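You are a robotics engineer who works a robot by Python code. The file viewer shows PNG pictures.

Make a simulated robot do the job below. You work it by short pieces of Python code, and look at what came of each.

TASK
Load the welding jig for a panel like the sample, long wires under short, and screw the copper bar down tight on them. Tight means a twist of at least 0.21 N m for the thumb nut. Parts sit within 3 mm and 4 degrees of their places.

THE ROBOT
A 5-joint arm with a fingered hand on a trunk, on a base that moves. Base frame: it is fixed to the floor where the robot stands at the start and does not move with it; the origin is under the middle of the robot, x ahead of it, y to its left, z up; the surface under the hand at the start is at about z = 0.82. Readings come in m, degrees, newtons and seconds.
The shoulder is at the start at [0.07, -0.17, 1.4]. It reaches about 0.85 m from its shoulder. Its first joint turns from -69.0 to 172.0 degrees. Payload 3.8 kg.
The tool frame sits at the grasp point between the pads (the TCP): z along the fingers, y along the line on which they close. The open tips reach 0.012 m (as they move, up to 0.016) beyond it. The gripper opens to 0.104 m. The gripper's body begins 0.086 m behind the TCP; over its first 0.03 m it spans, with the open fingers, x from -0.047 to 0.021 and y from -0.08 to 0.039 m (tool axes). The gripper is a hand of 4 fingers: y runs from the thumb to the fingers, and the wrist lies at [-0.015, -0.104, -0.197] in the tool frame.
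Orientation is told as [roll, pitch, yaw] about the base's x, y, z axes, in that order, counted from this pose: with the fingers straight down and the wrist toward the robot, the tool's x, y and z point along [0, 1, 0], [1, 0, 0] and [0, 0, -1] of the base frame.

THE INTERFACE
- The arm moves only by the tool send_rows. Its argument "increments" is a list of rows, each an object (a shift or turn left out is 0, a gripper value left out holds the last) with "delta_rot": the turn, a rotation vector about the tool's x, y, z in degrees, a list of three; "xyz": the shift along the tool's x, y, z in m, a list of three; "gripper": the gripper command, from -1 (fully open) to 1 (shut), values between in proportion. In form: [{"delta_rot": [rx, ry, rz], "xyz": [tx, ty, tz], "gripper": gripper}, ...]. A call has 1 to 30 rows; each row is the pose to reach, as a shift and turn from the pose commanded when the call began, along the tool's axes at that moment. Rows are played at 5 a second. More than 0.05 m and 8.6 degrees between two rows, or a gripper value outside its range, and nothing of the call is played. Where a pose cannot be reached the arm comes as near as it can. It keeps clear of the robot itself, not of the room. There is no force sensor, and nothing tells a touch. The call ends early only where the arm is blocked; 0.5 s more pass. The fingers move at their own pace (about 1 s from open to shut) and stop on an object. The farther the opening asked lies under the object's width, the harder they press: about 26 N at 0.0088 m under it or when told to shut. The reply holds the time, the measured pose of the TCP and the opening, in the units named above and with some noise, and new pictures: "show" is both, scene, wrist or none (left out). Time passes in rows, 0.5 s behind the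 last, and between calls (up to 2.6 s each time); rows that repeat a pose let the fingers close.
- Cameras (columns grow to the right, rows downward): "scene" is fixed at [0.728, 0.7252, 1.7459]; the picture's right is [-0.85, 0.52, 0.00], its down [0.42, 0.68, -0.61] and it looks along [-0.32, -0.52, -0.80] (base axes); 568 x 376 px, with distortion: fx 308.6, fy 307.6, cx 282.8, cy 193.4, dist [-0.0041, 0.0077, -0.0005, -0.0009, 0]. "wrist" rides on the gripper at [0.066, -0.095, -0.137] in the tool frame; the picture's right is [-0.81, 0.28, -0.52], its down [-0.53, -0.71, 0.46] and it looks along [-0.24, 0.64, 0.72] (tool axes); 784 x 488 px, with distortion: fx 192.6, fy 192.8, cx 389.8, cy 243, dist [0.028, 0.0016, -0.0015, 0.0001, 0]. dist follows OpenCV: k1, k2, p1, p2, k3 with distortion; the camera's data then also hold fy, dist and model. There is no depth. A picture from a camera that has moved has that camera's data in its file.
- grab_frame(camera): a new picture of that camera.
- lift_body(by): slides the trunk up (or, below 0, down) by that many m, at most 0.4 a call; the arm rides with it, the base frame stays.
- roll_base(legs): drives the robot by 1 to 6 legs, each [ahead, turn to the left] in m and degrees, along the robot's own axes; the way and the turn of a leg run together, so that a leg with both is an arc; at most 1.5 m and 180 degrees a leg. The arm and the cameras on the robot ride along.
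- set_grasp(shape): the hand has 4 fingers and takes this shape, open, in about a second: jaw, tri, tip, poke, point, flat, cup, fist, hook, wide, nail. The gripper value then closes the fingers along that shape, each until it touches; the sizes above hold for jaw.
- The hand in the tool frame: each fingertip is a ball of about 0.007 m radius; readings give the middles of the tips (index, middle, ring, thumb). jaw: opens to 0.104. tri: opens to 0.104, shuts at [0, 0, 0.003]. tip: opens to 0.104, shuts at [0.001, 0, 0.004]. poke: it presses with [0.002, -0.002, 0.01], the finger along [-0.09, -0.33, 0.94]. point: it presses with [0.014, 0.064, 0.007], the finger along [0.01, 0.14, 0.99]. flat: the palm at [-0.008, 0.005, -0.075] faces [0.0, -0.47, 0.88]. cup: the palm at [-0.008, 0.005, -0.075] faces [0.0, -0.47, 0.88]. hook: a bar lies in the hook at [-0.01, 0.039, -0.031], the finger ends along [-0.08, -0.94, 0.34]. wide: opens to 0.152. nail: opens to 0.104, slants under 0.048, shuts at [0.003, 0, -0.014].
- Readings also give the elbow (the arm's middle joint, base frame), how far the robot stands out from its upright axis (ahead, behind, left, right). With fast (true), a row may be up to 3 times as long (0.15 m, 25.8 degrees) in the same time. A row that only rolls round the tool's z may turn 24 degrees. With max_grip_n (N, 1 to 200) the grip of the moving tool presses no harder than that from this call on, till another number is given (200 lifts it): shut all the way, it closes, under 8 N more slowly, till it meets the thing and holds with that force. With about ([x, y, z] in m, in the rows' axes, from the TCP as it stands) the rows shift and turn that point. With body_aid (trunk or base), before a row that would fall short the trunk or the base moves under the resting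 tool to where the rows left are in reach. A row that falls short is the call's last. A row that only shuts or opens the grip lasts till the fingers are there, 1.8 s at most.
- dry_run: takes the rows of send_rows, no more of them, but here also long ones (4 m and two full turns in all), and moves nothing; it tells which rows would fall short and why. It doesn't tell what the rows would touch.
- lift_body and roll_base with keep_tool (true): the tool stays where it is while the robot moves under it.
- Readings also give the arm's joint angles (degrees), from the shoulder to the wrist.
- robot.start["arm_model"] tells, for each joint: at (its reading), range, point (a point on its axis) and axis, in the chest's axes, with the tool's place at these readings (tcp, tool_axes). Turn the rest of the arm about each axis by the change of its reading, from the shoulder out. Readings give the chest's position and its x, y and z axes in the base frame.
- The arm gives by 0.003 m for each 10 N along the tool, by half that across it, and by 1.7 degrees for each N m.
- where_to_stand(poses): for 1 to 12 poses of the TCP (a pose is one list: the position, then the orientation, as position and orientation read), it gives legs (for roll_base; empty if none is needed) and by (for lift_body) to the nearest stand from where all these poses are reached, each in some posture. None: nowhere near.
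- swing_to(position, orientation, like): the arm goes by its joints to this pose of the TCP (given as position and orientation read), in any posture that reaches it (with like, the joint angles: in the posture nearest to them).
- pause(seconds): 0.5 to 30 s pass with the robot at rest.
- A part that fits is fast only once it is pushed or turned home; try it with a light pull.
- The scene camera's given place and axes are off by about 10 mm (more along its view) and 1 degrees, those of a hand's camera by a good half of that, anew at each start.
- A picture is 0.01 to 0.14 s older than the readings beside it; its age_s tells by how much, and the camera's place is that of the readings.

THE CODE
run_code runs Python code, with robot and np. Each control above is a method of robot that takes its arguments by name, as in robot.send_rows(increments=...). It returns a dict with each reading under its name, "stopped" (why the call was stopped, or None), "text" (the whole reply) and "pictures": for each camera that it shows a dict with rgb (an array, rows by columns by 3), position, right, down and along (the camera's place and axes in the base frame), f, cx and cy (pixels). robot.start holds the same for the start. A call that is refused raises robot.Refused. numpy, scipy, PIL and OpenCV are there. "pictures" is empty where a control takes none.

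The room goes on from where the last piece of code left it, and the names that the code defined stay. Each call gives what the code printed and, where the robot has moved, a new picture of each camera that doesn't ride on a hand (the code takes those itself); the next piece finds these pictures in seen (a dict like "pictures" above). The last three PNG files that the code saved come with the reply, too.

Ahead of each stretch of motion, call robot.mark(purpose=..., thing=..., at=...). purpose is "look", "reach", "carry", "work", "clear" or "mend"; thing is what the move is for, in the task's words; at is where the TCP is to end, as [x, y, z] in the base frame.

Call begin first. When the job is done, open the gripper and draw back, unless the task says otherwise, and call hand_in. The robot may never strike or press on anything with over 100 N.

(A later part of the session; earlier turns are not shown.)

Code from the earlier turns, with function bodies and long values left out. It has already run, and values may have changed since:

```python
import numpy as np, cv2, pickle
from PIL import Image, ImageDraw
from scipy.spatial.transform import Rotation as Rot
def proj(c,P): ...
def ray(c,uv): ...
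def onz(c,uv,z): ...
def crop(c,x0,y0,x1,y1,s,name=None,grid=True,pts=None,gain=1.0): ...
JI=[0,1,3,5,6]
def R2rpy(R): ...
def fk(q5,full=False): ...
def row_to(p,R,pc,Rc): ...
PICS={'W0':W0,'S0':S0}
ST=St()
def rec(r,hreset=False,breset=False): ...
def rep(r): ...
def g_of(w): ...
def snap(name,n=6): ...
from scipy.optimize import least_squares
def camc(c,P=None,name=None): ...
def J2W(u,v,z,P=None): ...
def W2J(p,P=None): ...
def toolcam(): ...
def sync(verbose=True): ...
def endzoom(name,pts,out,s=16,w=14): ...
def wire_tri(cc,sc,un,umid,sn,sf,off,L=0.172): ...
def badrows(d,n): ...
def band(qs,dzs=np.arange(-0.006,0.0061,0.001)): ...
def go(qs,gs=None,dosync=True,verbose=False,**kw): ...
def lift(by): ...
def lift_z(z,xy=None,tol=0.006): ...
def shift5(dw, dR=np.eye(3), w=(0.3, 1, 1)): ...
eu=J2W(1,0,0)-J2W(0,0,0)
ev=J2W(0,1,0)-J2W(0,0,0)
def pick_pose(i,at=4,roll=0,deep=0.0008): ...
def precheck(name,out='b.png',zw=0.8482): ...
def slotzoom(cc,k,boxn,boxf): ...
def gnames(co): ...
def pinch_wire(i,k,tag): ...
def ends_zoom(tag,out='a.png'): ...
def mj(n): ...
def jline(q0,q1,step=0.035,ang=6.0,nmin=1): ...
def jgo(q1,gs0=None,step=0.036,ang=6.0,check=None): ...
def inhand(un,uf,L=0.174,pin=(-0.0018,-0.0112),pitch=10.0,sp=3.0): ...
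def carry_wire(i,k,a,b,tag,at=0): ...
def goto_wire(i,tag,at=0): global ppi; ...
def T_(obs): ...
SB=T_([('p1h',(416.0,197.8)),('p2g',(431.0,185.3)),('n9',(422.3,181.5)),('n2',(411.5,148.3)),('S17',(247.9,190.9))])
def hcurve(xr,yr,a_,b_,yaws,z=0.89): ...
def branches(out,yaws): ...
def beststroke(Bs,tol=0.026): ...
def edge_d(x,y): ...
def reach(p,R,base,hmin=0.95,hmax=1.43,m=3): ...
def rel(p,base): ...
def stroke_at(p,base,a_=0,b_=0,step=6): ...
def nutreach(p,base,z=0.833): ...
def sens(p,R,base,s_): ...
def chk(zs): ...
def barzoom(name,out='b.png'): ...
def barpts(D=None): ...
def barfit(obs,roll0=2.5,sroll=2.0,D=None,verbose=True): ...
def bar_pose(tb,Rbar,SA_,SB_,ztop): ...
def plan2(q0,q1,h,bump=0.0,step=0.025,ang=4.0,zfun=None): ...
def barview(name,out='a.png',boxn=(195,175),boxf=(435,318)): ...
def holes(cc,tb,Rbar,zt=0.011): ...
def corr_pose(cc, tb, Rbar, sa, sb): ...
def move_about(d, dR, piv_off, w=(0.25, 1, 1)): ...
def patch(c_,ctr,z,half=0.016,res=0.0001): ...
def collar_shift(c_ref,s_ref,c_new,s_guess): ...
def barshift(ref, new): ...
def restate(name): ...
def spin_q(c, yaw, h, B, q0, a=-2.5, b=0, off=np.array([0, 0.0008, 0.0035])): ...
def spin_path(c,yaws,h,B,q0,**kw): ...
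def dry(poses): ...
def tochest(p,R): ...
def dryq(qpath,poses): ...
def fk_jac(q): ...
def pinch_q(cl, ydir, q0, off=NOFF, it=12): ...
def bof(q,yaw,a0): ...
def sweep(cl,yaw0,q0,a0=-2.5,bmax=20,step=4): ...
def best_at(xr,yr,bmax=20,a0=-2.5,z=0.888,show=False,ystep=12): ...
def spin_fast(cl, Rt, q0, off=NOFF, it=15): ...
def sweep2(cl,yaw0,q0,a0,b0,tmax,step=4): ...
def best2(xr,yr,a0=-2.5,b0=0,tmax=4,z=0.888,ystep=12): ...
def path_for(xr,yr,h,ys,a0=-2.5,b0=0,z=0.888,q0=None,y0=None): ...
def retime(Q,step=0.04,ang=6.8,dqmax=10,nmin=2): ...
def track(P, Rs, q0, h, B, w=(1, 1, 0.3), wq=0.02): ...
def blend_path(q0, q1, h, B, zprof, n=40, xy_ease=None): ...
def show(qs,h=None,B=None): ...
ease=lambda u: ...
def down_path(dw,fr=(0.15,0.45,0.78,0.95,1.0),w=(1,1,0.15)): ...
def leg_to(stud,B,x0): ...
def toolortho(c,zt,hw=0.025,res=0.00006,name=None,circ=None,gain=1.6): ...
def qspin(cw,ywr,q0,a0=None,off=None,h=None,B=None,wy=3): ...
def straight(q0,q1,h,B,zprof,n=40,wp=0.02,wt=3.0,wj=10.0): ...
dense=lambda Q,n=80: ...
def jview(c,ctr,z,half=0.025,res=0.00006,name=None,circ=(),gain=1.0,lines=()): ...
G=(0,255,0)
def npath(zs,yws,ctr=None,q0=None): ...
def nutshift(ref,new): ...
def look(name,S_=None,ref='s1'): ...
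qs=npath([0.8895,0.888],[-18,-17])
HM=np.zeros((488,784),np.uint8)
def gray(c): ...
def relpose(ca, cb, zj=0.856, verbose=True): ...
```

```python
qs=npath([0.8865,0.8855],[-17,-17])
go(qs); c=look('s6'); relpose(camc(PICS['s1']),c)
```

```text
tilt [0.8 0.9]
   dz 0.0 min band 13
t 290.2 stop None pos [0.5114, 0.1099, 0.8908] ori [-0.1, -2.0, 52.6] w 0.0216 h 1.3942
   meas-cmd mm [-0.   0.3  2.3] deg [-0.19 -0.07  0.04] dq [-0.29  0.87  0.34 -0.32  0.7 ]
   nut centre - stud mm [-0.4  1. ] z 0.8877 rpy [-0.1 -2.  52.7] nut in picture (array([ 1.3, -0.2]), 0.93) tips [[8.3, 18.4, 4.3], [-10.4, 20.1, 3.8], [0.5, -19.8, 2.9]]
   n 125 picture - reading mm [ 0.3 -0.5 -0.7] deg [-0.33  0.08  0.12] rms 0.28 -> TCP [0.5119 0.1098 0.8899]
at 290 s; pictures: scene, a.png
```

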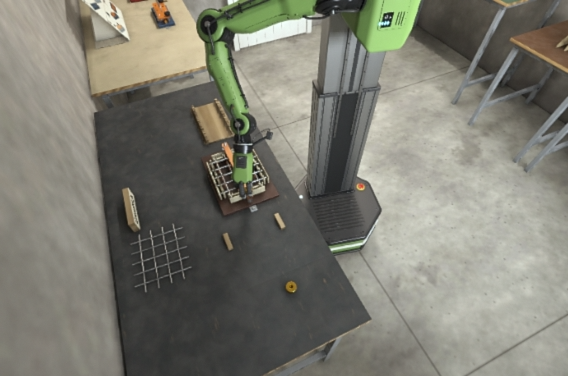

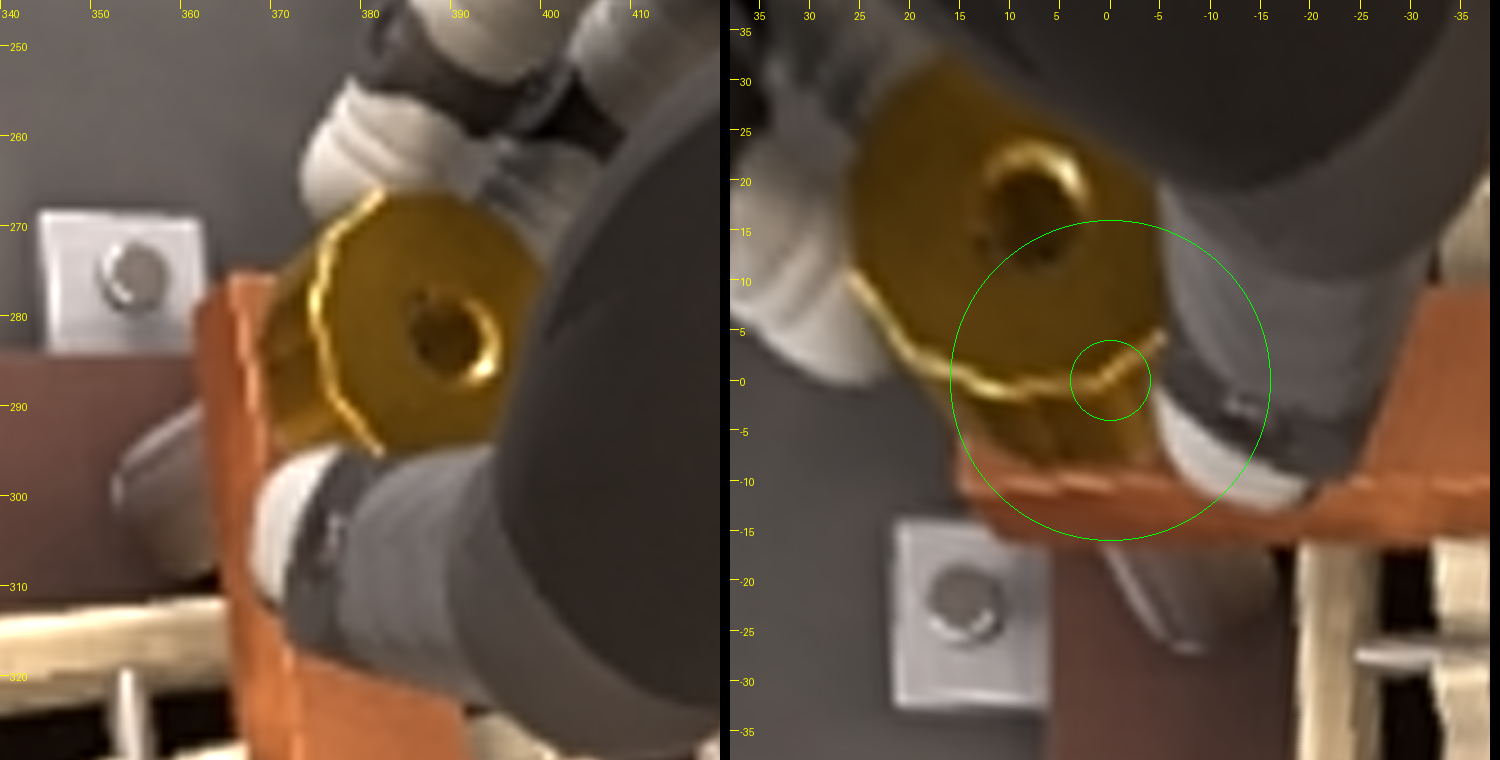

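```python
def yaw_rows(y0,y1,vmax=8.0):
    for n in range(2,31):
        r_=min(2,max(1,n//3)); v=np.minimum(1,np.minimum((np.arange(n)+0.8)/(r_+0.4),(n-np.arange(n)-0.3)/(r_+0.4)))
        if v.sum()*vmax>=abs(y1-y0): break
    return y0+(y1-y0)*np.cumsum(v)/v.sum()
robot.mark(purpose='work',thing='thumb nut',at=[float(SB[0]),float(SB[1]),0.889])
yw=yaw_rows(-17,-120,7.5); qs=npath(np.linspace(0.8857,0.8855,len(yw)),yw); print(np.round(qs[-1],1))
go(qs,verbose=True); c=look('s7')
crop(c,100,60,700,488,2,'b.png')
```

```text
tilt [0.9 1.1 1.4 1.7 1.9 1.8 1.6 1.3 1.  0.7 0.5 0.4 0.5 0.9 1.3 1.5]
[  -6.8   34.7   96.3 -109.1  118.1]
   mid [0. 0. 0. 0. 0. 0. 0. 0. 0. 0. 0. 0. 0. 0. 0. 0.] wid [13 13 13 13 13 13 13 13 13 13 13 13 13 13 13 13]
   dz 0.0 min band 13
t 293.6 stop None pos [0.5134, 0.1129, 0.891] ori [0.4, -2.8, -50.2] w 0.0227 h 1.3926
   meas-cmd mm [0.4 0.7 2.7] deg [ 0.03 -0.18  0.24] dq [-0.05  0.2   0.45  0.02 -0.15]
   nut centre - stud mm [0.2 1.5] z 0.888 rpy [  0.4  -2.8 -50.1] nut in picture (array([ 0.1, -2.9]), 0.29) tips [[10.7, 19.2, 3.6], [-8.1, 21.7, 4.4], [-0.5, -17.8, 2.9]]
at 294 s; pictures: scene, a.png, b.png
```

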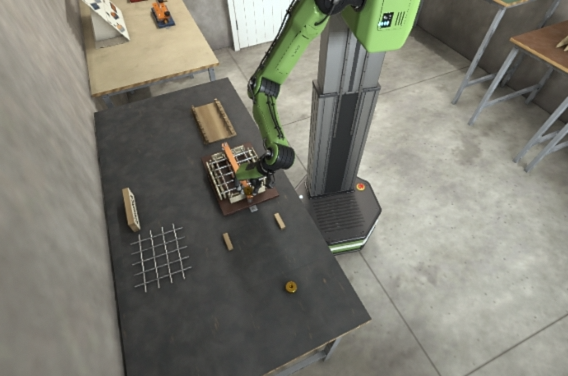

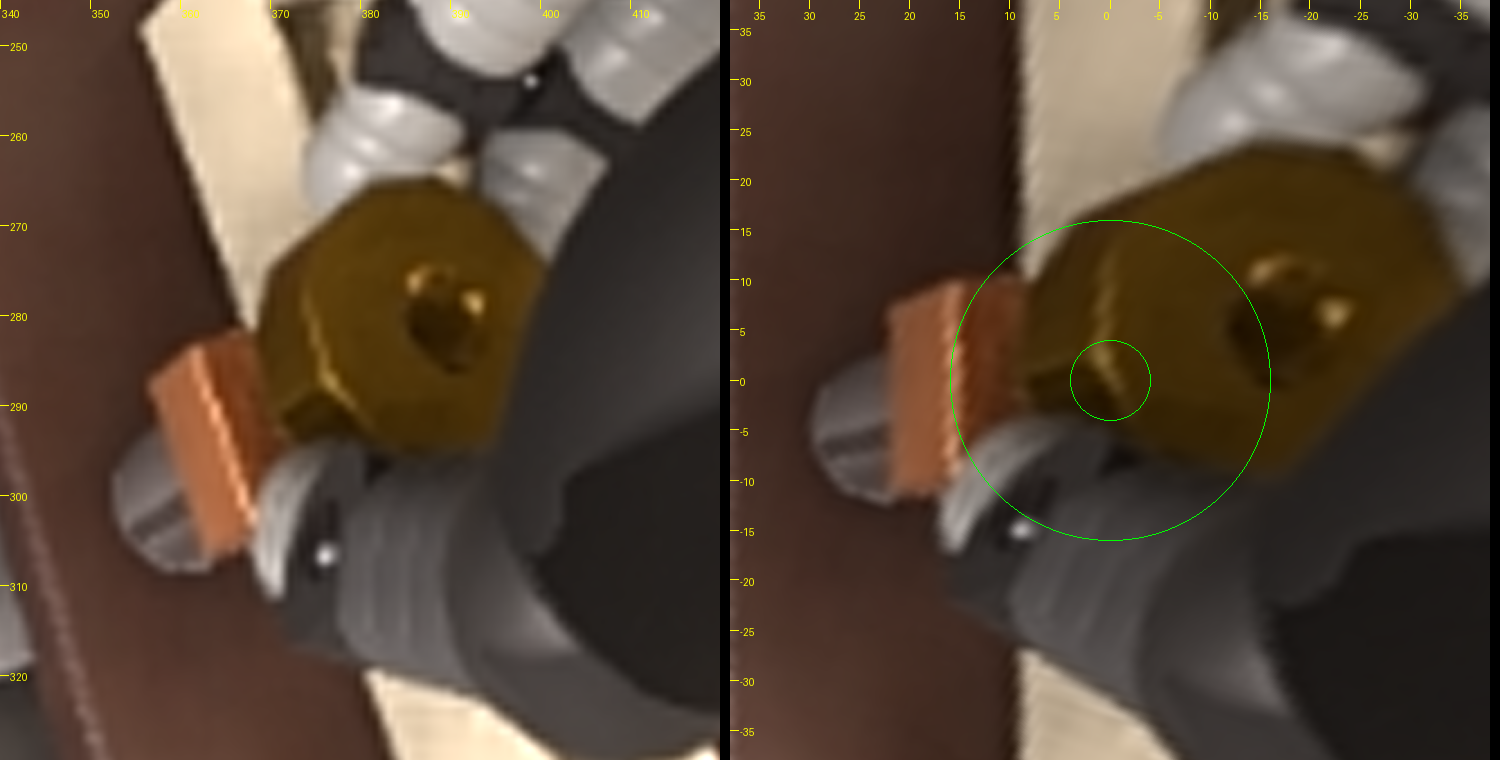

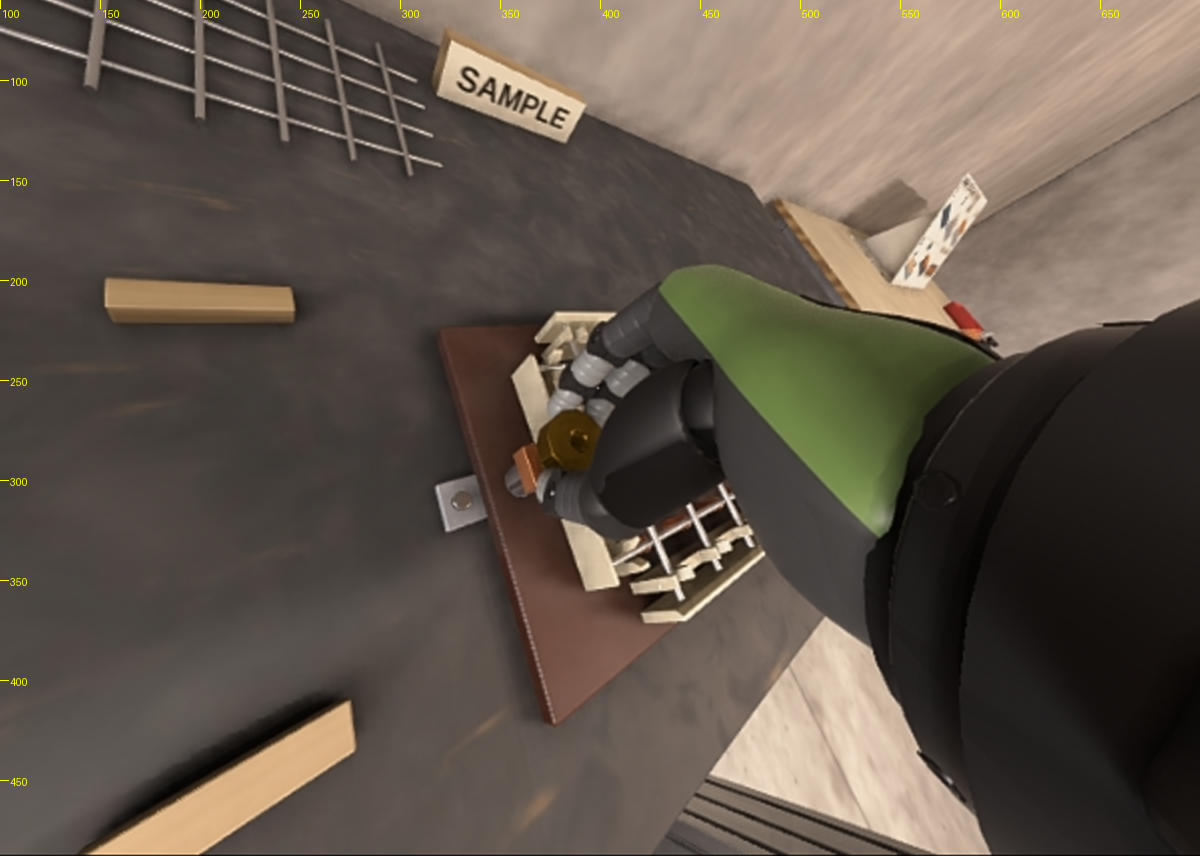

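```python
def nutpanel(names,zt=-0.004,out='a.png',poly=None):
    I=Image.new('RGB',(len(names)*560,560))
    for i,n_ in enumerate(names):
        c=PICS[n_]; g=110/np.median(c['rgb'][272:276,380:386,0]); m=toolortho(c,zt,hw=0.0224,res=0.00008,gain=g)
        if poly and poly[i] is not None:
            cx,cy,a=poly[i]; d=ImageDraw.Draw(m)
            for k in range(12):
                x_,y_=cx+16*np.cos(np.radians(a+30*k)),cy+16*np.sin(np.radians(a+30*k)); u,v=(22.4-x_)/0.08,(22.4-y_)/0.08; d.ellipse([u-2,v-2,u+2,v+2],fill=G)
        I.paste(m,(i*560,0))
    I.save(out)
nutpanel(['s1','s6','s7'])
```

```text
at 294 s; pictures: a.png
```

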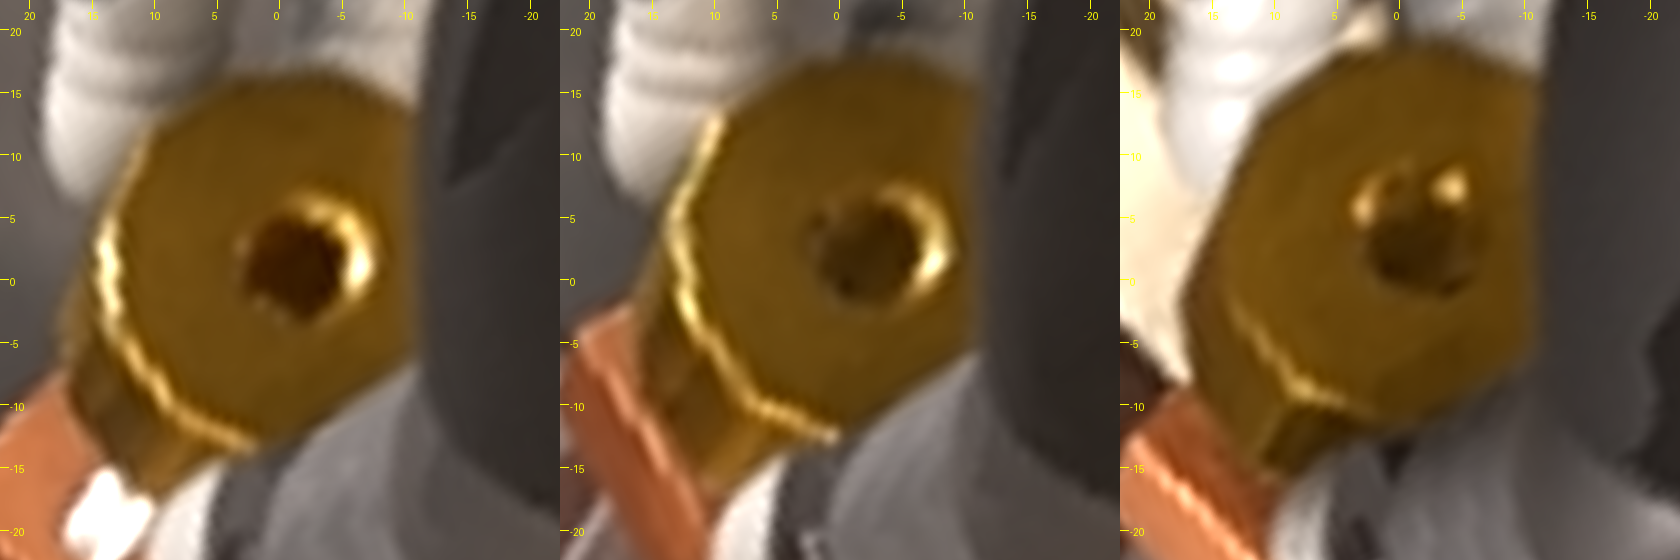

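```python
def go2(qs,g0=None,gs=None,**kw):
    sync(False); rows=[] if g0 is None else [{'gripper':float(g0)}]
    for k,q in enumerate(qs):
        row=row_to(*fk(q),ST.p,ST.R)
        if gs is not None and gs[k] is not None: row['gripper']=float(gs[k])
        rows.append(row)
    d=robot.dry_run(increments=rows)
    if badrows(d,len(rows)): raise RuntimeError(d['text'])
    r=robot.send_rows(increments=rows,**kw); rec(r)
    if 'out of reach' in r['text'] or r['stopped']:
        ST.q=np.array(r['joint angles'])[JI].astype(float); sync(); rep(r)
        raise RuntimeError('FELL SHORT/STOPPED: '+str(r['stopped'])+' '+' '.join(l for l in r['text'].split('\n') if 'out of reach' in l))
    ST.q=np.array(qs[-1]).copy(); ST.p,ST.R=fk(ST.q); rep(r); return r
CB=np.array([0.5140,0.1101,0]); NOFF=np.array([-0.0006,0.0012,0.003])
YA,YB=-4,-121
yw=yaw_rows(-120,YA,8.0); qs=npath(np.r_[0.8865,np.full(len(yw)-1,0.8875)],yw)
go2(qs,g0=g_of(0.043)); c=look('s8')
```

```text
tilt [1.5 1.1 0.8 0.7 0.8 1.  1.4 1.7 2.  2.  1.9 1.5 1.1 0.7 0.7 1.  1.3]
t 298.4 stop None pos [0.5122, 0.109, 0.8904] ori [0.1, -2.4, 65.6] w 0.0433 h 1.3934
   meas-cmd mm [-0.7 -0.1 -0. ] deg [0.02 0.29 0.07] dq [-0.09  0.13 -0.05  0.2   0.25]
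   nut centre - stud mm [-0.1  0.9] z 0.8869 rpy [ 0.1 -2.4 65.6] nut in picture (array([ 1. , -1.2]), 0.87) tips [[9.8, 29.4, 3.8], [-7.9, 29.1, 3.5], [0.4, -28.6, 2.3]]
at 298 s; pictures: scene, a.png
```

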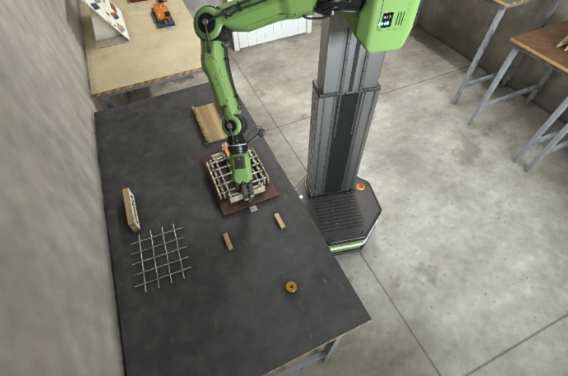

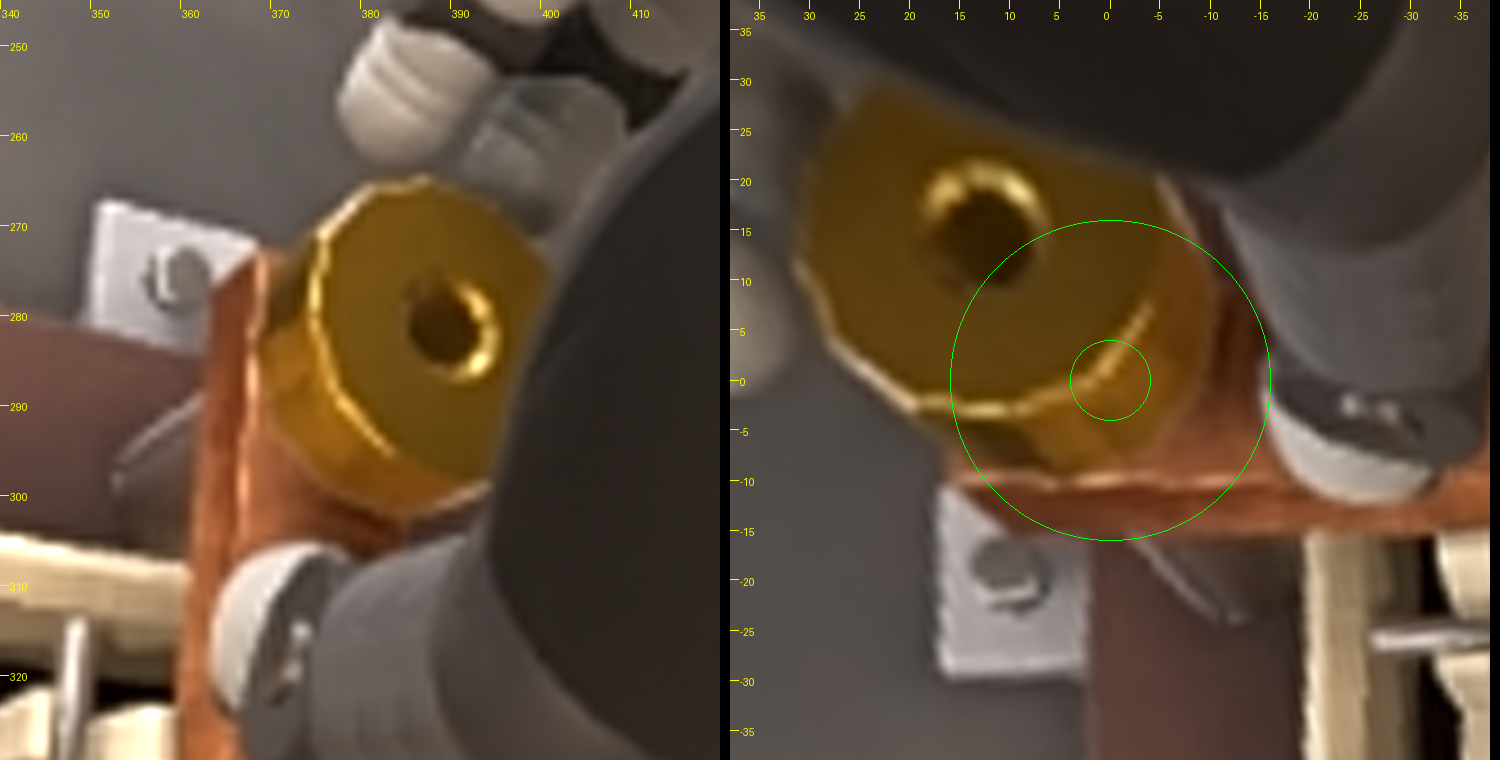

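```python
def stroke(zc,dz=0.0008,N=15,ya=None,yb=None,name=None):
    ya=YA if ya is None else ya; yb=YB if yb is None else yb
    yw=yaw_rows(ya,yb,8.0); n=len(yw); zs=zc-dz*np.minimum(1,np.arange(1,n+1)/4.0)-0.0004*np.arange(1,n+1)/n
    r=go2(npath(zs,yw),g0=1,max_grip_n=N); print('   tips',np.round(np.array(r['fingertips'])[[0,1,3]]*1000,1).tolist())
    if name: snap(name)
def back(zc,ya=None,yb=None):
    ya=YA if ya is None else ya; yb=YB if yb is None else yb
    yw=yaw_rows(yb,ya,8.0); go2(npath(np.full(len(yw),zc),yw),g0=g_of(0.043))
def nutz(ref,new,S_=None):
    S_=SB if S_ is None else S_
    ca=camc(PICS[ref]); cb=camc(PICS[new]); p,R=relpose(ca,cb,verbose=False); p0,R0b=cb['tool']; D=R@R0b.T
    cb=dict(cb); cb['position']=p+D@(cb['position']-p0)
    for k in ('right','down','along'): cb[k]=D@cb[k]
    a_=patch(ca,S_,0.895,0.008,0.0001); b_=patch(cb,S_,0.895,0.012,0.0001)
    m=cv2.matchTemplate(b_,a_,cv2.TM_CCOEFF_NORMED); _,mx,_,loc=cv2.minMaxLoc(m); dv,du=-(np.array(loc)-40)*0.1
    sl=(S_-ca['position'])[:2]/(ca['position'][2]-0.895); sl=np.array([sl@eu[:2],sl@ev[:2]])
    dz=(np.array([du,dv])@sl)/(sl@sl); print('   nut top dz mm',round(dz,2),'side',round(float(du*sl[1]-dv*sl[0])/np.linalg.norm(sl),2),'match',round(mx,2)); return dz
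stroke(0.8875,name='s9'); back(0.8875); c=look('s10'); nutz('s8','s10')
nutpanel(['s8','s9','s10'],out='b.png')
```

```text
tilt [1.1 0.8 0.8 1.2 1.6 1.9 2.  1.9 1.6 1.2 0.9 0.7 0.6 0.7 1.1 1.6 1.8]
t 303.4 stop None pos [0.5148, 0.1126, 0.8901] ori [0.5, -2.8, -51.5] w 0.026 h 1.395
   meas-cmd mm [1.1 1.  0.8] deg [ 0.26 -0.06 -0.06] dq [ 0.11  0.01  0.15 -0.06  0.14]
   tips [[8.5, 20.1, 4.5], [-7.9, 20.3, 3.5], [1.9, -18.5, 3.6]]
   tilt [1.6 1.1 0.8 0.7 0.8 1.  1.3 1.7 1.9 2.  1.9 1.5 1.1 0.7 0.7 1.  1.3]
t 308.3 stop None pos [0.5135, 0.1098, 0.8905] ori [-0.2, -2.3, 65.5] w 0.0431 h 1.3946
   meas-cmd mm [0.6 0.7 0. ] deg [-0.18  0.05 -0.05] dq [-0.17  0.32  0.14 -0.19  0.34]
   nut centre - stud mm [0.9 0.8] z 0.8873 rpy [-0.2 -2.3 65.5] nut in picture (array([0., 0.]), 0.9) tips [[8.9, 27.9, 3.6], [-7.1, 28.2, 3.7], [-0.2, -29.1, 3.1]]
   nut top dz mm -0.27 side -0.05 match 0.97
at 308 s; pictures: scene, a.png, b.png
```

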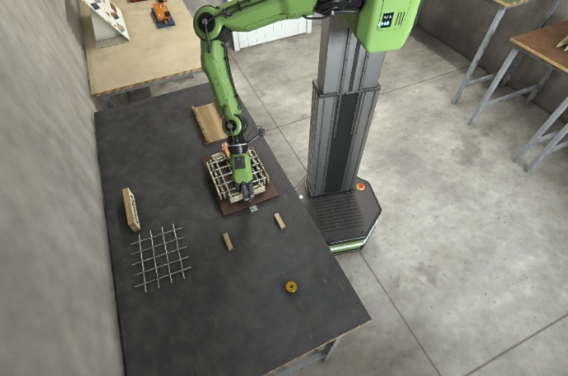

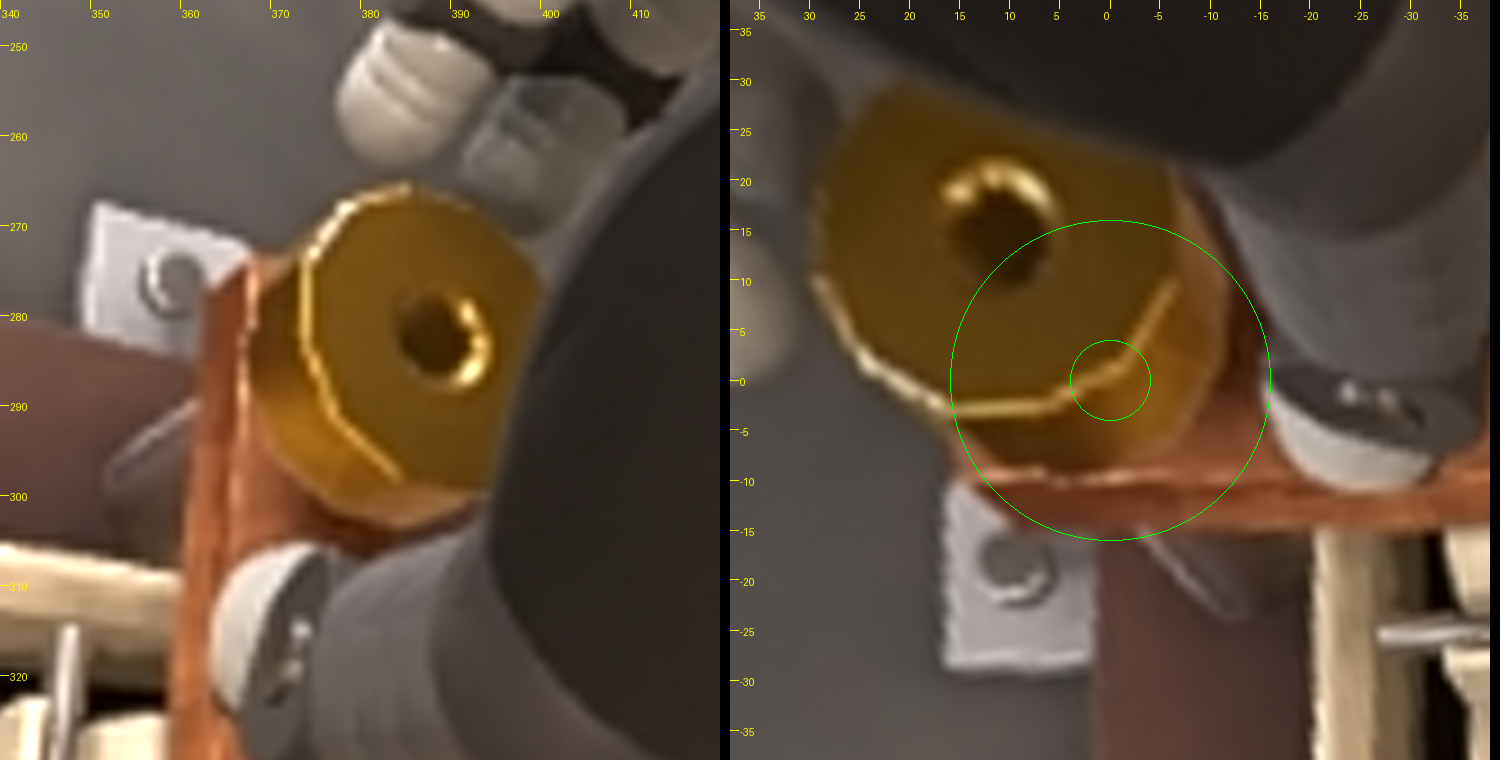

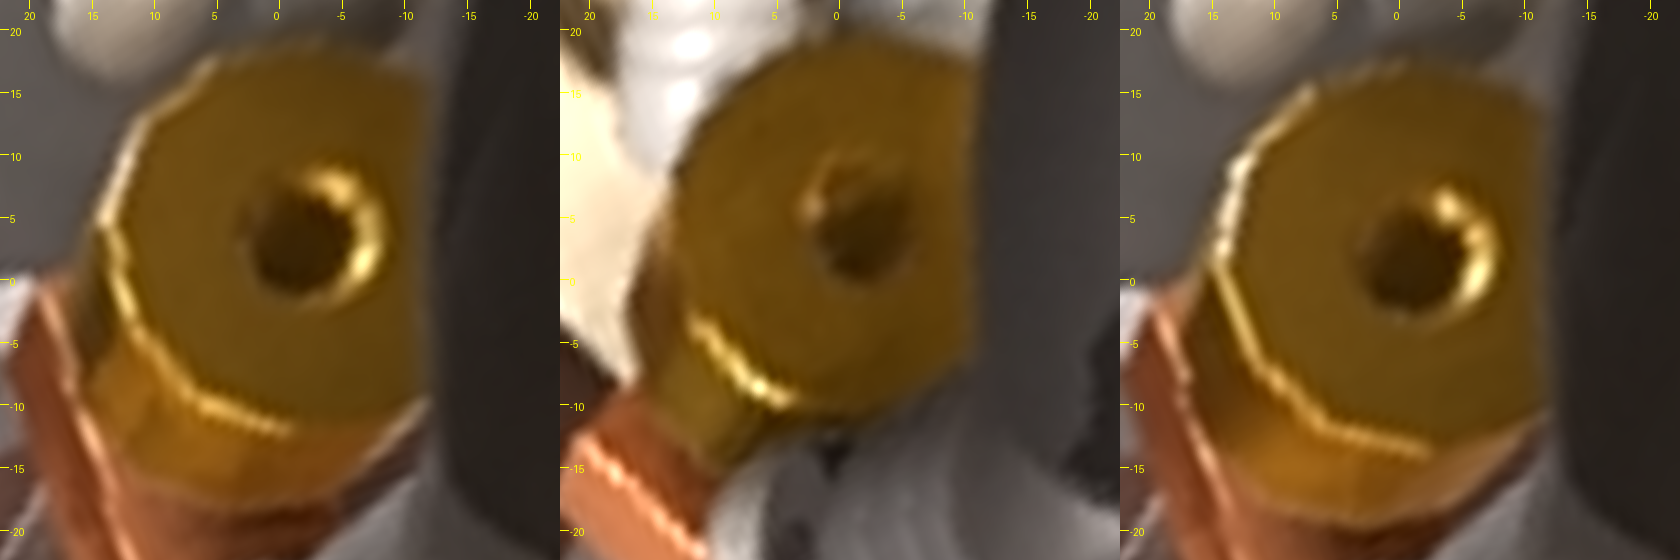

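```python
def nutang(name,zt=-0.004,c0=(-0.0015,0.0025),sect=(-75,95),verbose=True):
    # 12-gon fit to the rim of the nut's top, in the tool frame
    c=PICS[name]; tc=toolcam(); im=c['rgb'].astype(np.float32).sum(2)
    th=np.radians(np.arange(sect[0],sect[1],2.0)); rs=np.arange(0.012,0.019,0.0001); cx,cy=c0
    for it in range(3):
        P=np.stack([cx+np.outer(np.cos(th),rs),cy+np.outer(np.sin(th),rs),np.full((len(th),len(rs)),zt)],-1)
        uv=proj(tc,P.reshape(-1,3)).astype(np.float32); I=cv2.remap(im,uv[:,0].reshape(len(th),-1),uv[:,1].reshape(len(th),-1),cv2.INTER_CUBIC)
        rid=cv2.GaussianBlur(I,(0,1),2)-cv2.GaussianBlur(I,(0,1),10) if False else np.array([np.convolve(np.r_[[r[0]]*12,r,[r[-1]]*12],KER,'valid') for r in I])
        k=rid[:,8:-8].argmax(1)+8; w=np.clip(rid[np.arange(len(th)),k]/25,0,1); X=cx+np.cos(th)*rs[k]; Y=cy+np.sin(th)*rs[k]
        best=None
        for a0 in np.arange(0,30,5):
            def f(x):
                t=np.arctan2(Y-x[1]/1e3,X-x[0]/1e3); r=np.hypot(Y-x[1]/1e3,X-x[0]/1e3)*1e3; ph=(np.degrees(t)-x[2])%30-15
                return np.r_[w*(r*np.cos(np.radians(ph))-x[3])/0.1,(x[3]-15.0)/0.3]
            r=least_squares(f,[cx*1e3,cy*1e3,a0,15.0],loss='cauchy')
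            if best is None or r.cost<best.cost: best=r
        cx,cy=best.x[:2]/1e3
    yaw=R2rpy(camc(c)['tool'][1])[2]; aw=(best.x[2]+yaw*-1)%30
    if verbose: print('   ',name,'centre',np.round(best.x[:2],1),'corner in hand',round(best.x[2]%30,1),'apothem',round(best.x[3],2),'cost',round(best.cost,1),'clockwise angle in the world',round(aw,1))
    return aw,best.x
g_=np.arange(-12,13); KER=np.exp(-g_**2/(2*3.0**2)); KER=KER/KER.sum()-1/25.
for n_ in ('s1','s6','s8','s10'): nutang(n_,sect=(-70,70))
```

```text
s1 centre [-1.7  1.7] corner in hand 9.2 apothem 15.34 cost 40.4 clockwise angle in the world 0.5
    s6 centre [-3.4  3.1] corner in hand 9.3 apothem 15.94 cost 34.0 clockwise angle in the world 16.7
    s8 centre [-1.8  3.6] corner in hand 4.6 apothem 15.18 cost 39.9 clockwise angle in the world 29.0
    s10 centre [-1.2  2.1] corner in hand 26.7 apothem 15.07 cost 22.7 clockwise angle in the world 21.2
at 308 s; pictures: none, as the robot has not moved
```

```python
def cycles(n,pre,k0,ref,zc,S_=None,N=15):
    prev=nutang('%s%d'%(pre,k0),sect=(-70,70),verbose=False)[0]; k=k0
    for i in range(n):
        stroke(zc,N=N,name='%s%d'%(pre,k+1)); back(zc-0.0003); k+=2; snap('%s%d'%(pre,k),8)
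        aw,_=nutang('%s%d'%(pre,k),sect=(-70,70)); dz=nutz(ref,'%s%d'%(pre,k),S_)
        dev=(aw-prev-(YA-YB)+15)%30-15; print('   >>> turn - stroke (mod 30)',round(dev,1)); prev=aw; zc-=0.0003
        if not -9<dev<6: break
    return k,zc
k,zc=cycles(3,'s',10,'s8',0.8872)
nutpanel(['s%d'%(k-2),'s%d'%(k-1),'s%d'%k],out='b.png')
```

```text
tilt [1.1 0.8 0.9 1.2 1.6 1.9 2.  1.8 1.6 1.2 0.9 0.6 0.6 0.7 1.1 1.5 1.8]
t 313.1 stop None pos [0.5152, 0.1117, 0.8898] ori [0.6, -3.0, -51.4] w 0.0221 h 1.3936
   meas-cmd mm [1.5 0.2 0.9] deg [ 0.15 -0.28  0.05] dq [ 0.02  0.14  0.2  -0.03  0.02]
   tips [[9.6, 18.3, 3.4], [-9.7, 19.7, 4.1], [-0.3, -18.5, 3.1]]
   tilt [1.6 1.1 0.7 0.6 0.7 1.  1.3 1.6 1.9 2.  1.9 1.5 1.1 0.8 0.8 1.2 1.5]
t 317.8 stop None pos [0.5131, 0.1098, 0.89] ori [-0.1, -2.8, 65.7] w 0.0432 h 1.3938
   meas-cmd mm [0.2 0.6 0.2] deg [0.19 0.02 0.16] dq [ 0.05 -0.04 -0.26  0.45  0.01]
    s12 centre [-0.8  2.9] corner in hand 25.3 apothem 14.74 cost 29.1 clockwise angle in the world 19.7
   nut top dz mm -0.9 side -0.07 match 0.97
   >>> turn - stroke (mod 30) 1.5
   tilt [1.2 0.8 0.9 1.2 1.6 1.9 1.9 1.8 1.5 1.2 0.8 0.6 0.5 0.7 1.1 1.5 1.8]
t 322.4 stop None pos [0.513, 0.112, 0.8893] ori [0.4, -2.9, -51.2] w 0.0231 h 1.393
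   meas-cmd mm [-0.7  0.4  0.7] deg [ 0.09 -0.07  0.24] dq [ 0.04  0.06  0.12  0.03 -0.09]
   tips [[8.4, 18.7, 3.7], [-9.4, 21.6, 3.7], [-0.2, -19.4, 3.4]]
   tilt [1.6 1.1 0.7 0.6 0.7 0.9 1.3 1.6 1.9 2.  1.8 1.5 1.1 0.8 0.8 1.2 1.5]
t 327.3 stop None pos [0.5139, 0.1094, 0.8899] ori [-0.2, -2.7, 65.8] w 0.0421 h 1.3931
   meas-cmd mm [1.  0.3 0.4] deg [ 0.04 -0.01  0.26] dq [ 0.02  0.16 -0.25  0.24  0.01]
    s14 centre [-0.1  2.5] corner in hand 15.0 apothem 14.7 cost 25.1 clockwise angle in the world 9.2
   nut top dz mm -1.08 side -0.06 match 0.94
   >>> turn - stroke (mod 30) -7.5
   tilt [1.2 0.9 0.9 1.2 1.6 1.9 1.9 1.8 1.5 1.2 0.8 0.6 0.5 0.7 1.  1.5 1.7]
t 332.0 stop None pos [0.5145, 0.1103, 0.8881] ori [0.2, -3.0, -51.3] w 0.0227 h 1.3931
   meas-cmd mm [ 0.9 -1.1 -0.2] deg [-0.13  0.01  0.13] dq [ 0.05  0.08 -0.16  0.09 -0.1 ]
   tips [[8.6, 17.2, 4.2], [-9.4, 18.5, 4.2], [-0.6, -19.6, 2.6]]
   tilt [1.5 1.1 0.7 0.6 0.7 0.9 1.2 1.6 1.9 2.  1.9 1.5 1.2 0.9 0.9 1.3 1.6]
t 336.8 stop None pos [0.5129, 0.1081, 0.8887] ori [0.1, -2.7, 65.4] w 0.0441 h 1.3931
   meas-cmd mm [ 0.  -1.  -0.5] deg [ 0.09  0.32 -0.13] dq [-0.09  0.03 -0.1   0.13  0.2 ]
    s16 centre [-1.7  3.3] corner in hand 9.7 apothem 14.88 cost 40.5 clockwise angle in the world 4.3
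   nut top dz mm -1.79 side 0.0 match 0.96
   >>> turn - stroke (mod 30) -1.9
at 337 s; pictures: scene, b.png
```

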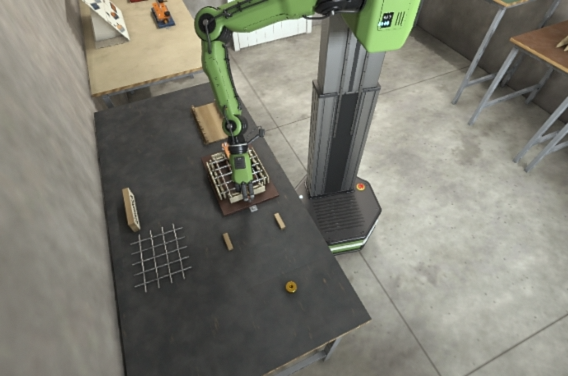

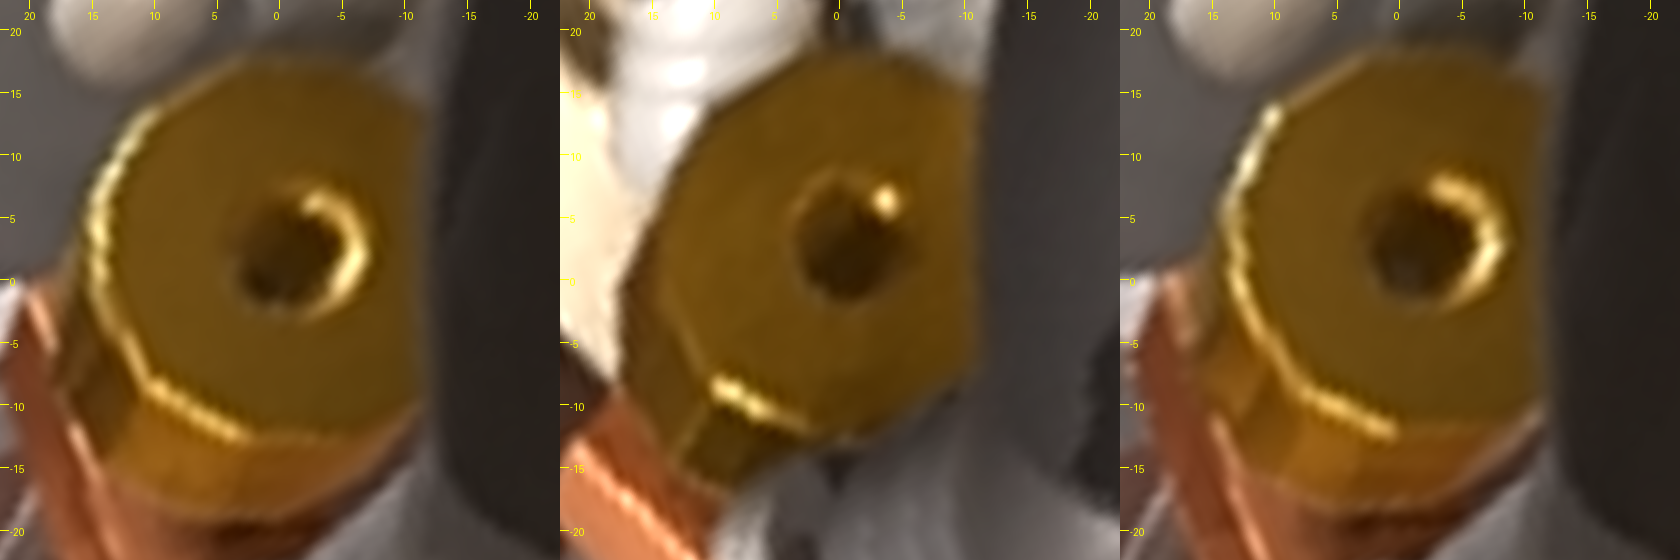

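```python
k,zc=cycles(3,'s',k,'s8',0.8860)
nutpanel(['s%d'%(k-2),'s%d'%(k-1),'s%d'%k],out='b.png')
```

```text
tilt [1.4 1.  1.  1.3 1.6 1.8 1.9 1.8 1.5 1.1 0.8 0.5 0.5 0.6 1.  1.5 1.7]
t 341.9 stop None pos [0.5138, 0.112, 0.8872] ori [0.1, -2.9, -51.3] w 0.025 h 1.3931
   meas-cmd mm [ 0.2  0.5 -0.5] deg [-0.14  0.12  0.12] dq [ 0.12  0.02 -0.15  0.09 -0.19]
   tips [[9.2, 18.8, 4.3], [-9.1, 19.9, 3.5], [0.4, -19.1, 2.5]]
   tilt [1.5 1.  0.6 0.5 0.6 0.9 1.2 1.5 1.8 1.9 1.9 1.6 1.2 0.9 1.  1.4 1.7]
t 346.8 stop None pos [0.5127, 0.1097, 0.8893] ori [-0.2, -2.9, 65.5] w 0.0432 h 1.393
   meas-cmd mm [-0.2  0.6  0.7] deg [ 0.02  0.05 -0.04] dq [ 0.03  0.14 -0.01 -0.03  0.13]
    s18 centre [-2.2  2.7] corner in hand 9.1 apothem 15.4 cost 27.0 clockwise angle in the world 3.6
   nut top dz mm -2.07 side -0.05 match 0.96
   >>> turn - stroke (mod 30) 2.4
   tilt [1.4 1.1 1.  1.3 1.6 1.8 1.9 1.7 1.4 1.1 0.7 0.5 0.4 0.6 1.  1.4 1.7]
t 351.4 stop None pos [0.5141, 0.1129, 0.8881] ori [0.5, -2.8, -51.6] w 0.0252 h 1.3931
   meas-cmd mm [0.5 1.4 0.7] deg [ 0.17 -0.15 -0.16] dq [0.11 0.04 0.   0.04 0.22]
   tips [[8.8, 18.6, 3.6], [-9.5, 20.6, 2.7], [-0.3, -19.1, 2.1]]
   tilt [1.5 1.  0.6 0.5 0.6 0.8 1.2 1.5 1.8 1.9 1.9 1.6 1.2 1.  1.1 1.5 1.8]
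t 356.3 stop None pos [0.5141, 0.1083, 0.8879] ori [-0.1, -2.9, 65.6] w 0.0427 h 1.3931
   meas-cmd mm [ 1.2 -0.8 -0.4] deg [0.   0.19 0.07] dq [-0.06  0.29 -0.17  0.36  0.19]
    s20 centre [-0.6  2.6] corner in hand 7.7 apothem 14.89 cost 38.9 clockwise angle in the world 2.1
   nut top dz mm -2.44 side -0.16 match 0.95
   >>> turn - stroke (mod 30) 1.5
   tilt [1.5 1.1 1.1 1.3 1.6 1.8 1.9 1.7 1.4 1.1 0.7 0.5 0.4 0.6 1.  1.4 1.6]
t 361.2 stop None pos [0.5133, 0.111, 0.8862] ori [0.4, -2.9, -51.6] w 0.0238 h 1.3931
   meas-cmd mm [-0.3 -0.5 -0.9] deg [ 0.01 -0.15 -0.16] dq [-0.01  0.06  0.05 -0.01  0.22]
   tips [[9.2, 18.7, 3.7], [-9.0, 19.3, 3.7], [0.6, -19.3, 3.1]]
   tilt [1.4 1.  0.6 0.5 0.6 0.8 1.1 1.5 1.8 1.9 1.9 1.6 1.3 1.  1.1 1.6 1.9]
t 365.9 stop None pos [0.5133, 0.1092, 0.8872] ori [-0.1, -3.2, 65.6] w 0.0425 h 1.3931
   meas-cmd mm [ 0.4  0.1 -0.8] deg [0.21 0.11 0.07] dq [ 0.05 -0.05 -0.23  0.33 -0.14]
    s22 centre [-1.7  3.2] corner in hand 5.8 apothem 15.14 cost 41.1 clockwise angle in the world 0.2
   nut top dz mm -2.79 side -0.13 match 0.96
   >>> turn - stroke (mod 30) 1.1
at 366 s; pictures: scene, b.png
```

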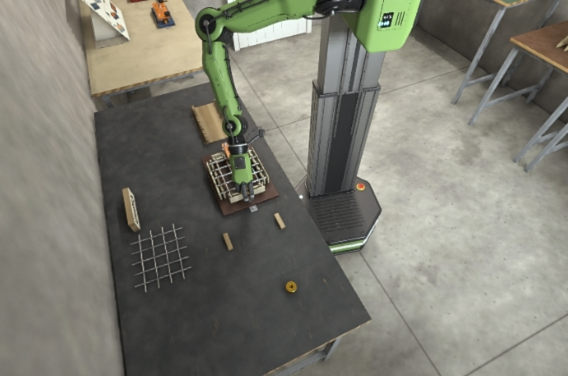

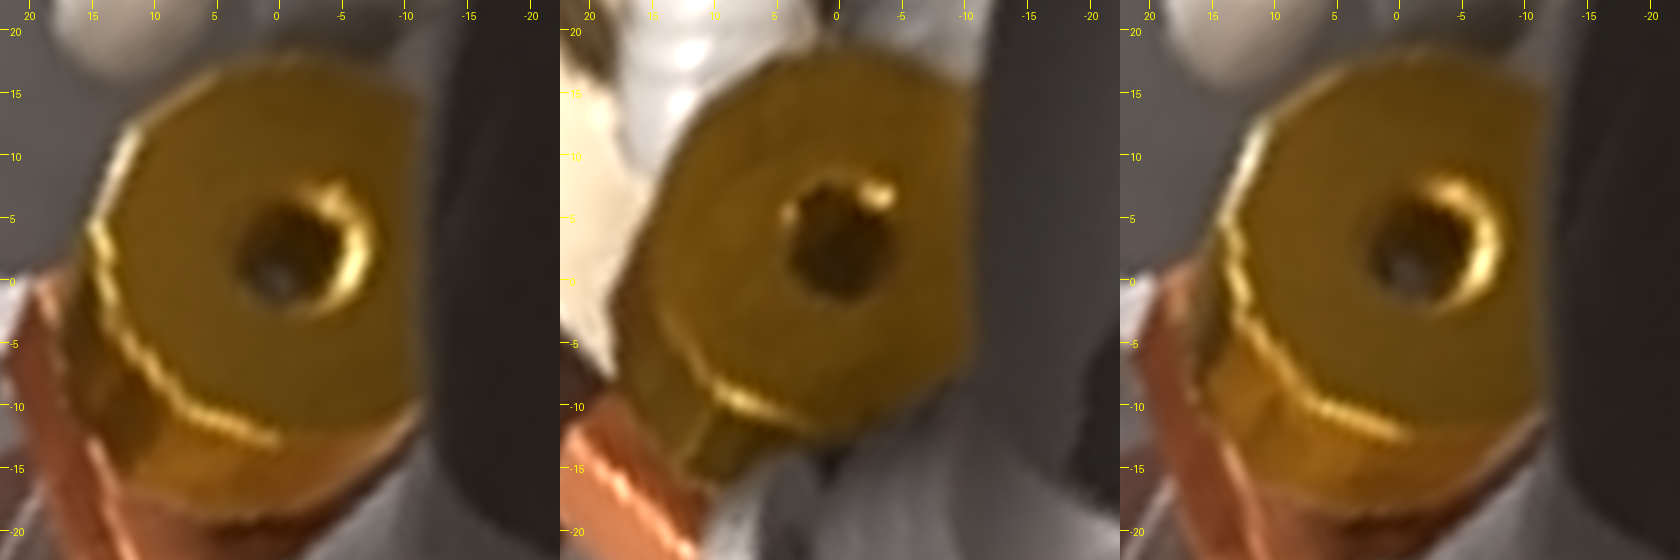

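```python
def fixcam(ref,new):
    ca=camc(PICS[ref]); cb=camc(PICS[new]); p,R=relpose(ca,cb,verbose=False); p0,R0b=cb['tool']; D=R@R0b.T
    cb=dict(cb); cb['position']=p+D@(cb['position']-p0); cb['tool']=(p,R)
    for k_ in ('right','down','along'): cb[k_]=D@cb[k_]
    return cb
def baredge(c,vs,z=0.8735):
    out=[]
    for v0 in vs:
        us=np.arange(-0.016,-0.004,0.0001); vv=np.arange(v0-0.012,v0+0.012,0.001)
        P=np.array([[J2W(u_,v_,z) for u_ in us] for v_ in vv]); uv=proj(c,P.reshape(-1,3)).astype(np.float32)
        if uv[:,1].max()>486 or uv[:,0].max()>782 or uv.min()<1: out.append(np.nan); continue
        I=cv2.remap(c['rgb'].astype(np.float32).sum(2),uv[:,0].reshape(len(vv),-1),uv[:,1].reshape(len(vv),-1),cv2.INTER_CUBIC).mean(0)
        g=np.gradient(np.convolve(I,np.ones(5)/5,'same'))[25:-25]; out.append(us[25+g.argmax()]*1000)
    return np.round(out,1)
VS=[0.10,0.08,0.05,0.03,0.01]
for n_ in ('s8','s16','s22'): print(n_,baredge(fixcam('s8',n_),VS))
k,zc=cycles(1,'s',k,'s8',0.8849,N=10); print(baredge(fixcam('s8','s%d'%k),VS))
nutpanel(['s%d'%(k-2),'s%d'%(k-1),'s%d'%k],out='b.png')
```

```text
s8 [-12.5 -10.6 -10.3 -10.1   nan]
s16 [-13.4 -10.8 -10.4 -10.2   nan]
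s22 [-13.5 -11.1 -10.2 -10.2   nan]
   tilt [1.6 1.2 1.1 1.3 1.6 1.8 1.9 1.7 1.4 1.  0.7 0.4 0.4 0.5 0.9 1.4 1.6]
t 370.9 stop None pos [0.514, 0.1125, 0.8868] ori [0.5, -2.8, -51.5] w 0.0232 h 1.3936
   meas-cmd mm [0.4 1.  0.2] deg [ 0.13 -0.2  -0.06] dq [-0.02  0.09  0.04  0.01  0.13]
   tips [[9.6, 18.6, 3.7], [-9.0, 19.9, 4.3], [1.3, -20.2, 3.1]]
   tilt [1.4 0.9 0.6 0.4 0.5 0.8 1.1 1.5 1.8 1.9 1.8 1.6 1.3 1.1 1.2 1.7 2. ]
t 375.8 stop None pos [0.5118, 0.109, 0.8885] ori [-0.3, -3.2, 65.6] w 0.0435 h 1.3943
   meas-cmd mm [-1.1 -0.1  0.9] deg [0.03 0.   0.06] dq [ 0.01  0.    0.06 -0.02  0.04]
    s24 centre [-2.8  3.1] corner in hand 2.8 apothem 15.27 cost 37.8 clockwise angle in the world 27.3
   nut top dz mm -3.5 side -0.07 match 0.95
   >>> turn - stroke (mod 30) 0.1
[-13.5 -10.9 -10.2 -10.2   nan]
at 376 s; pictures: scene, b.png
```

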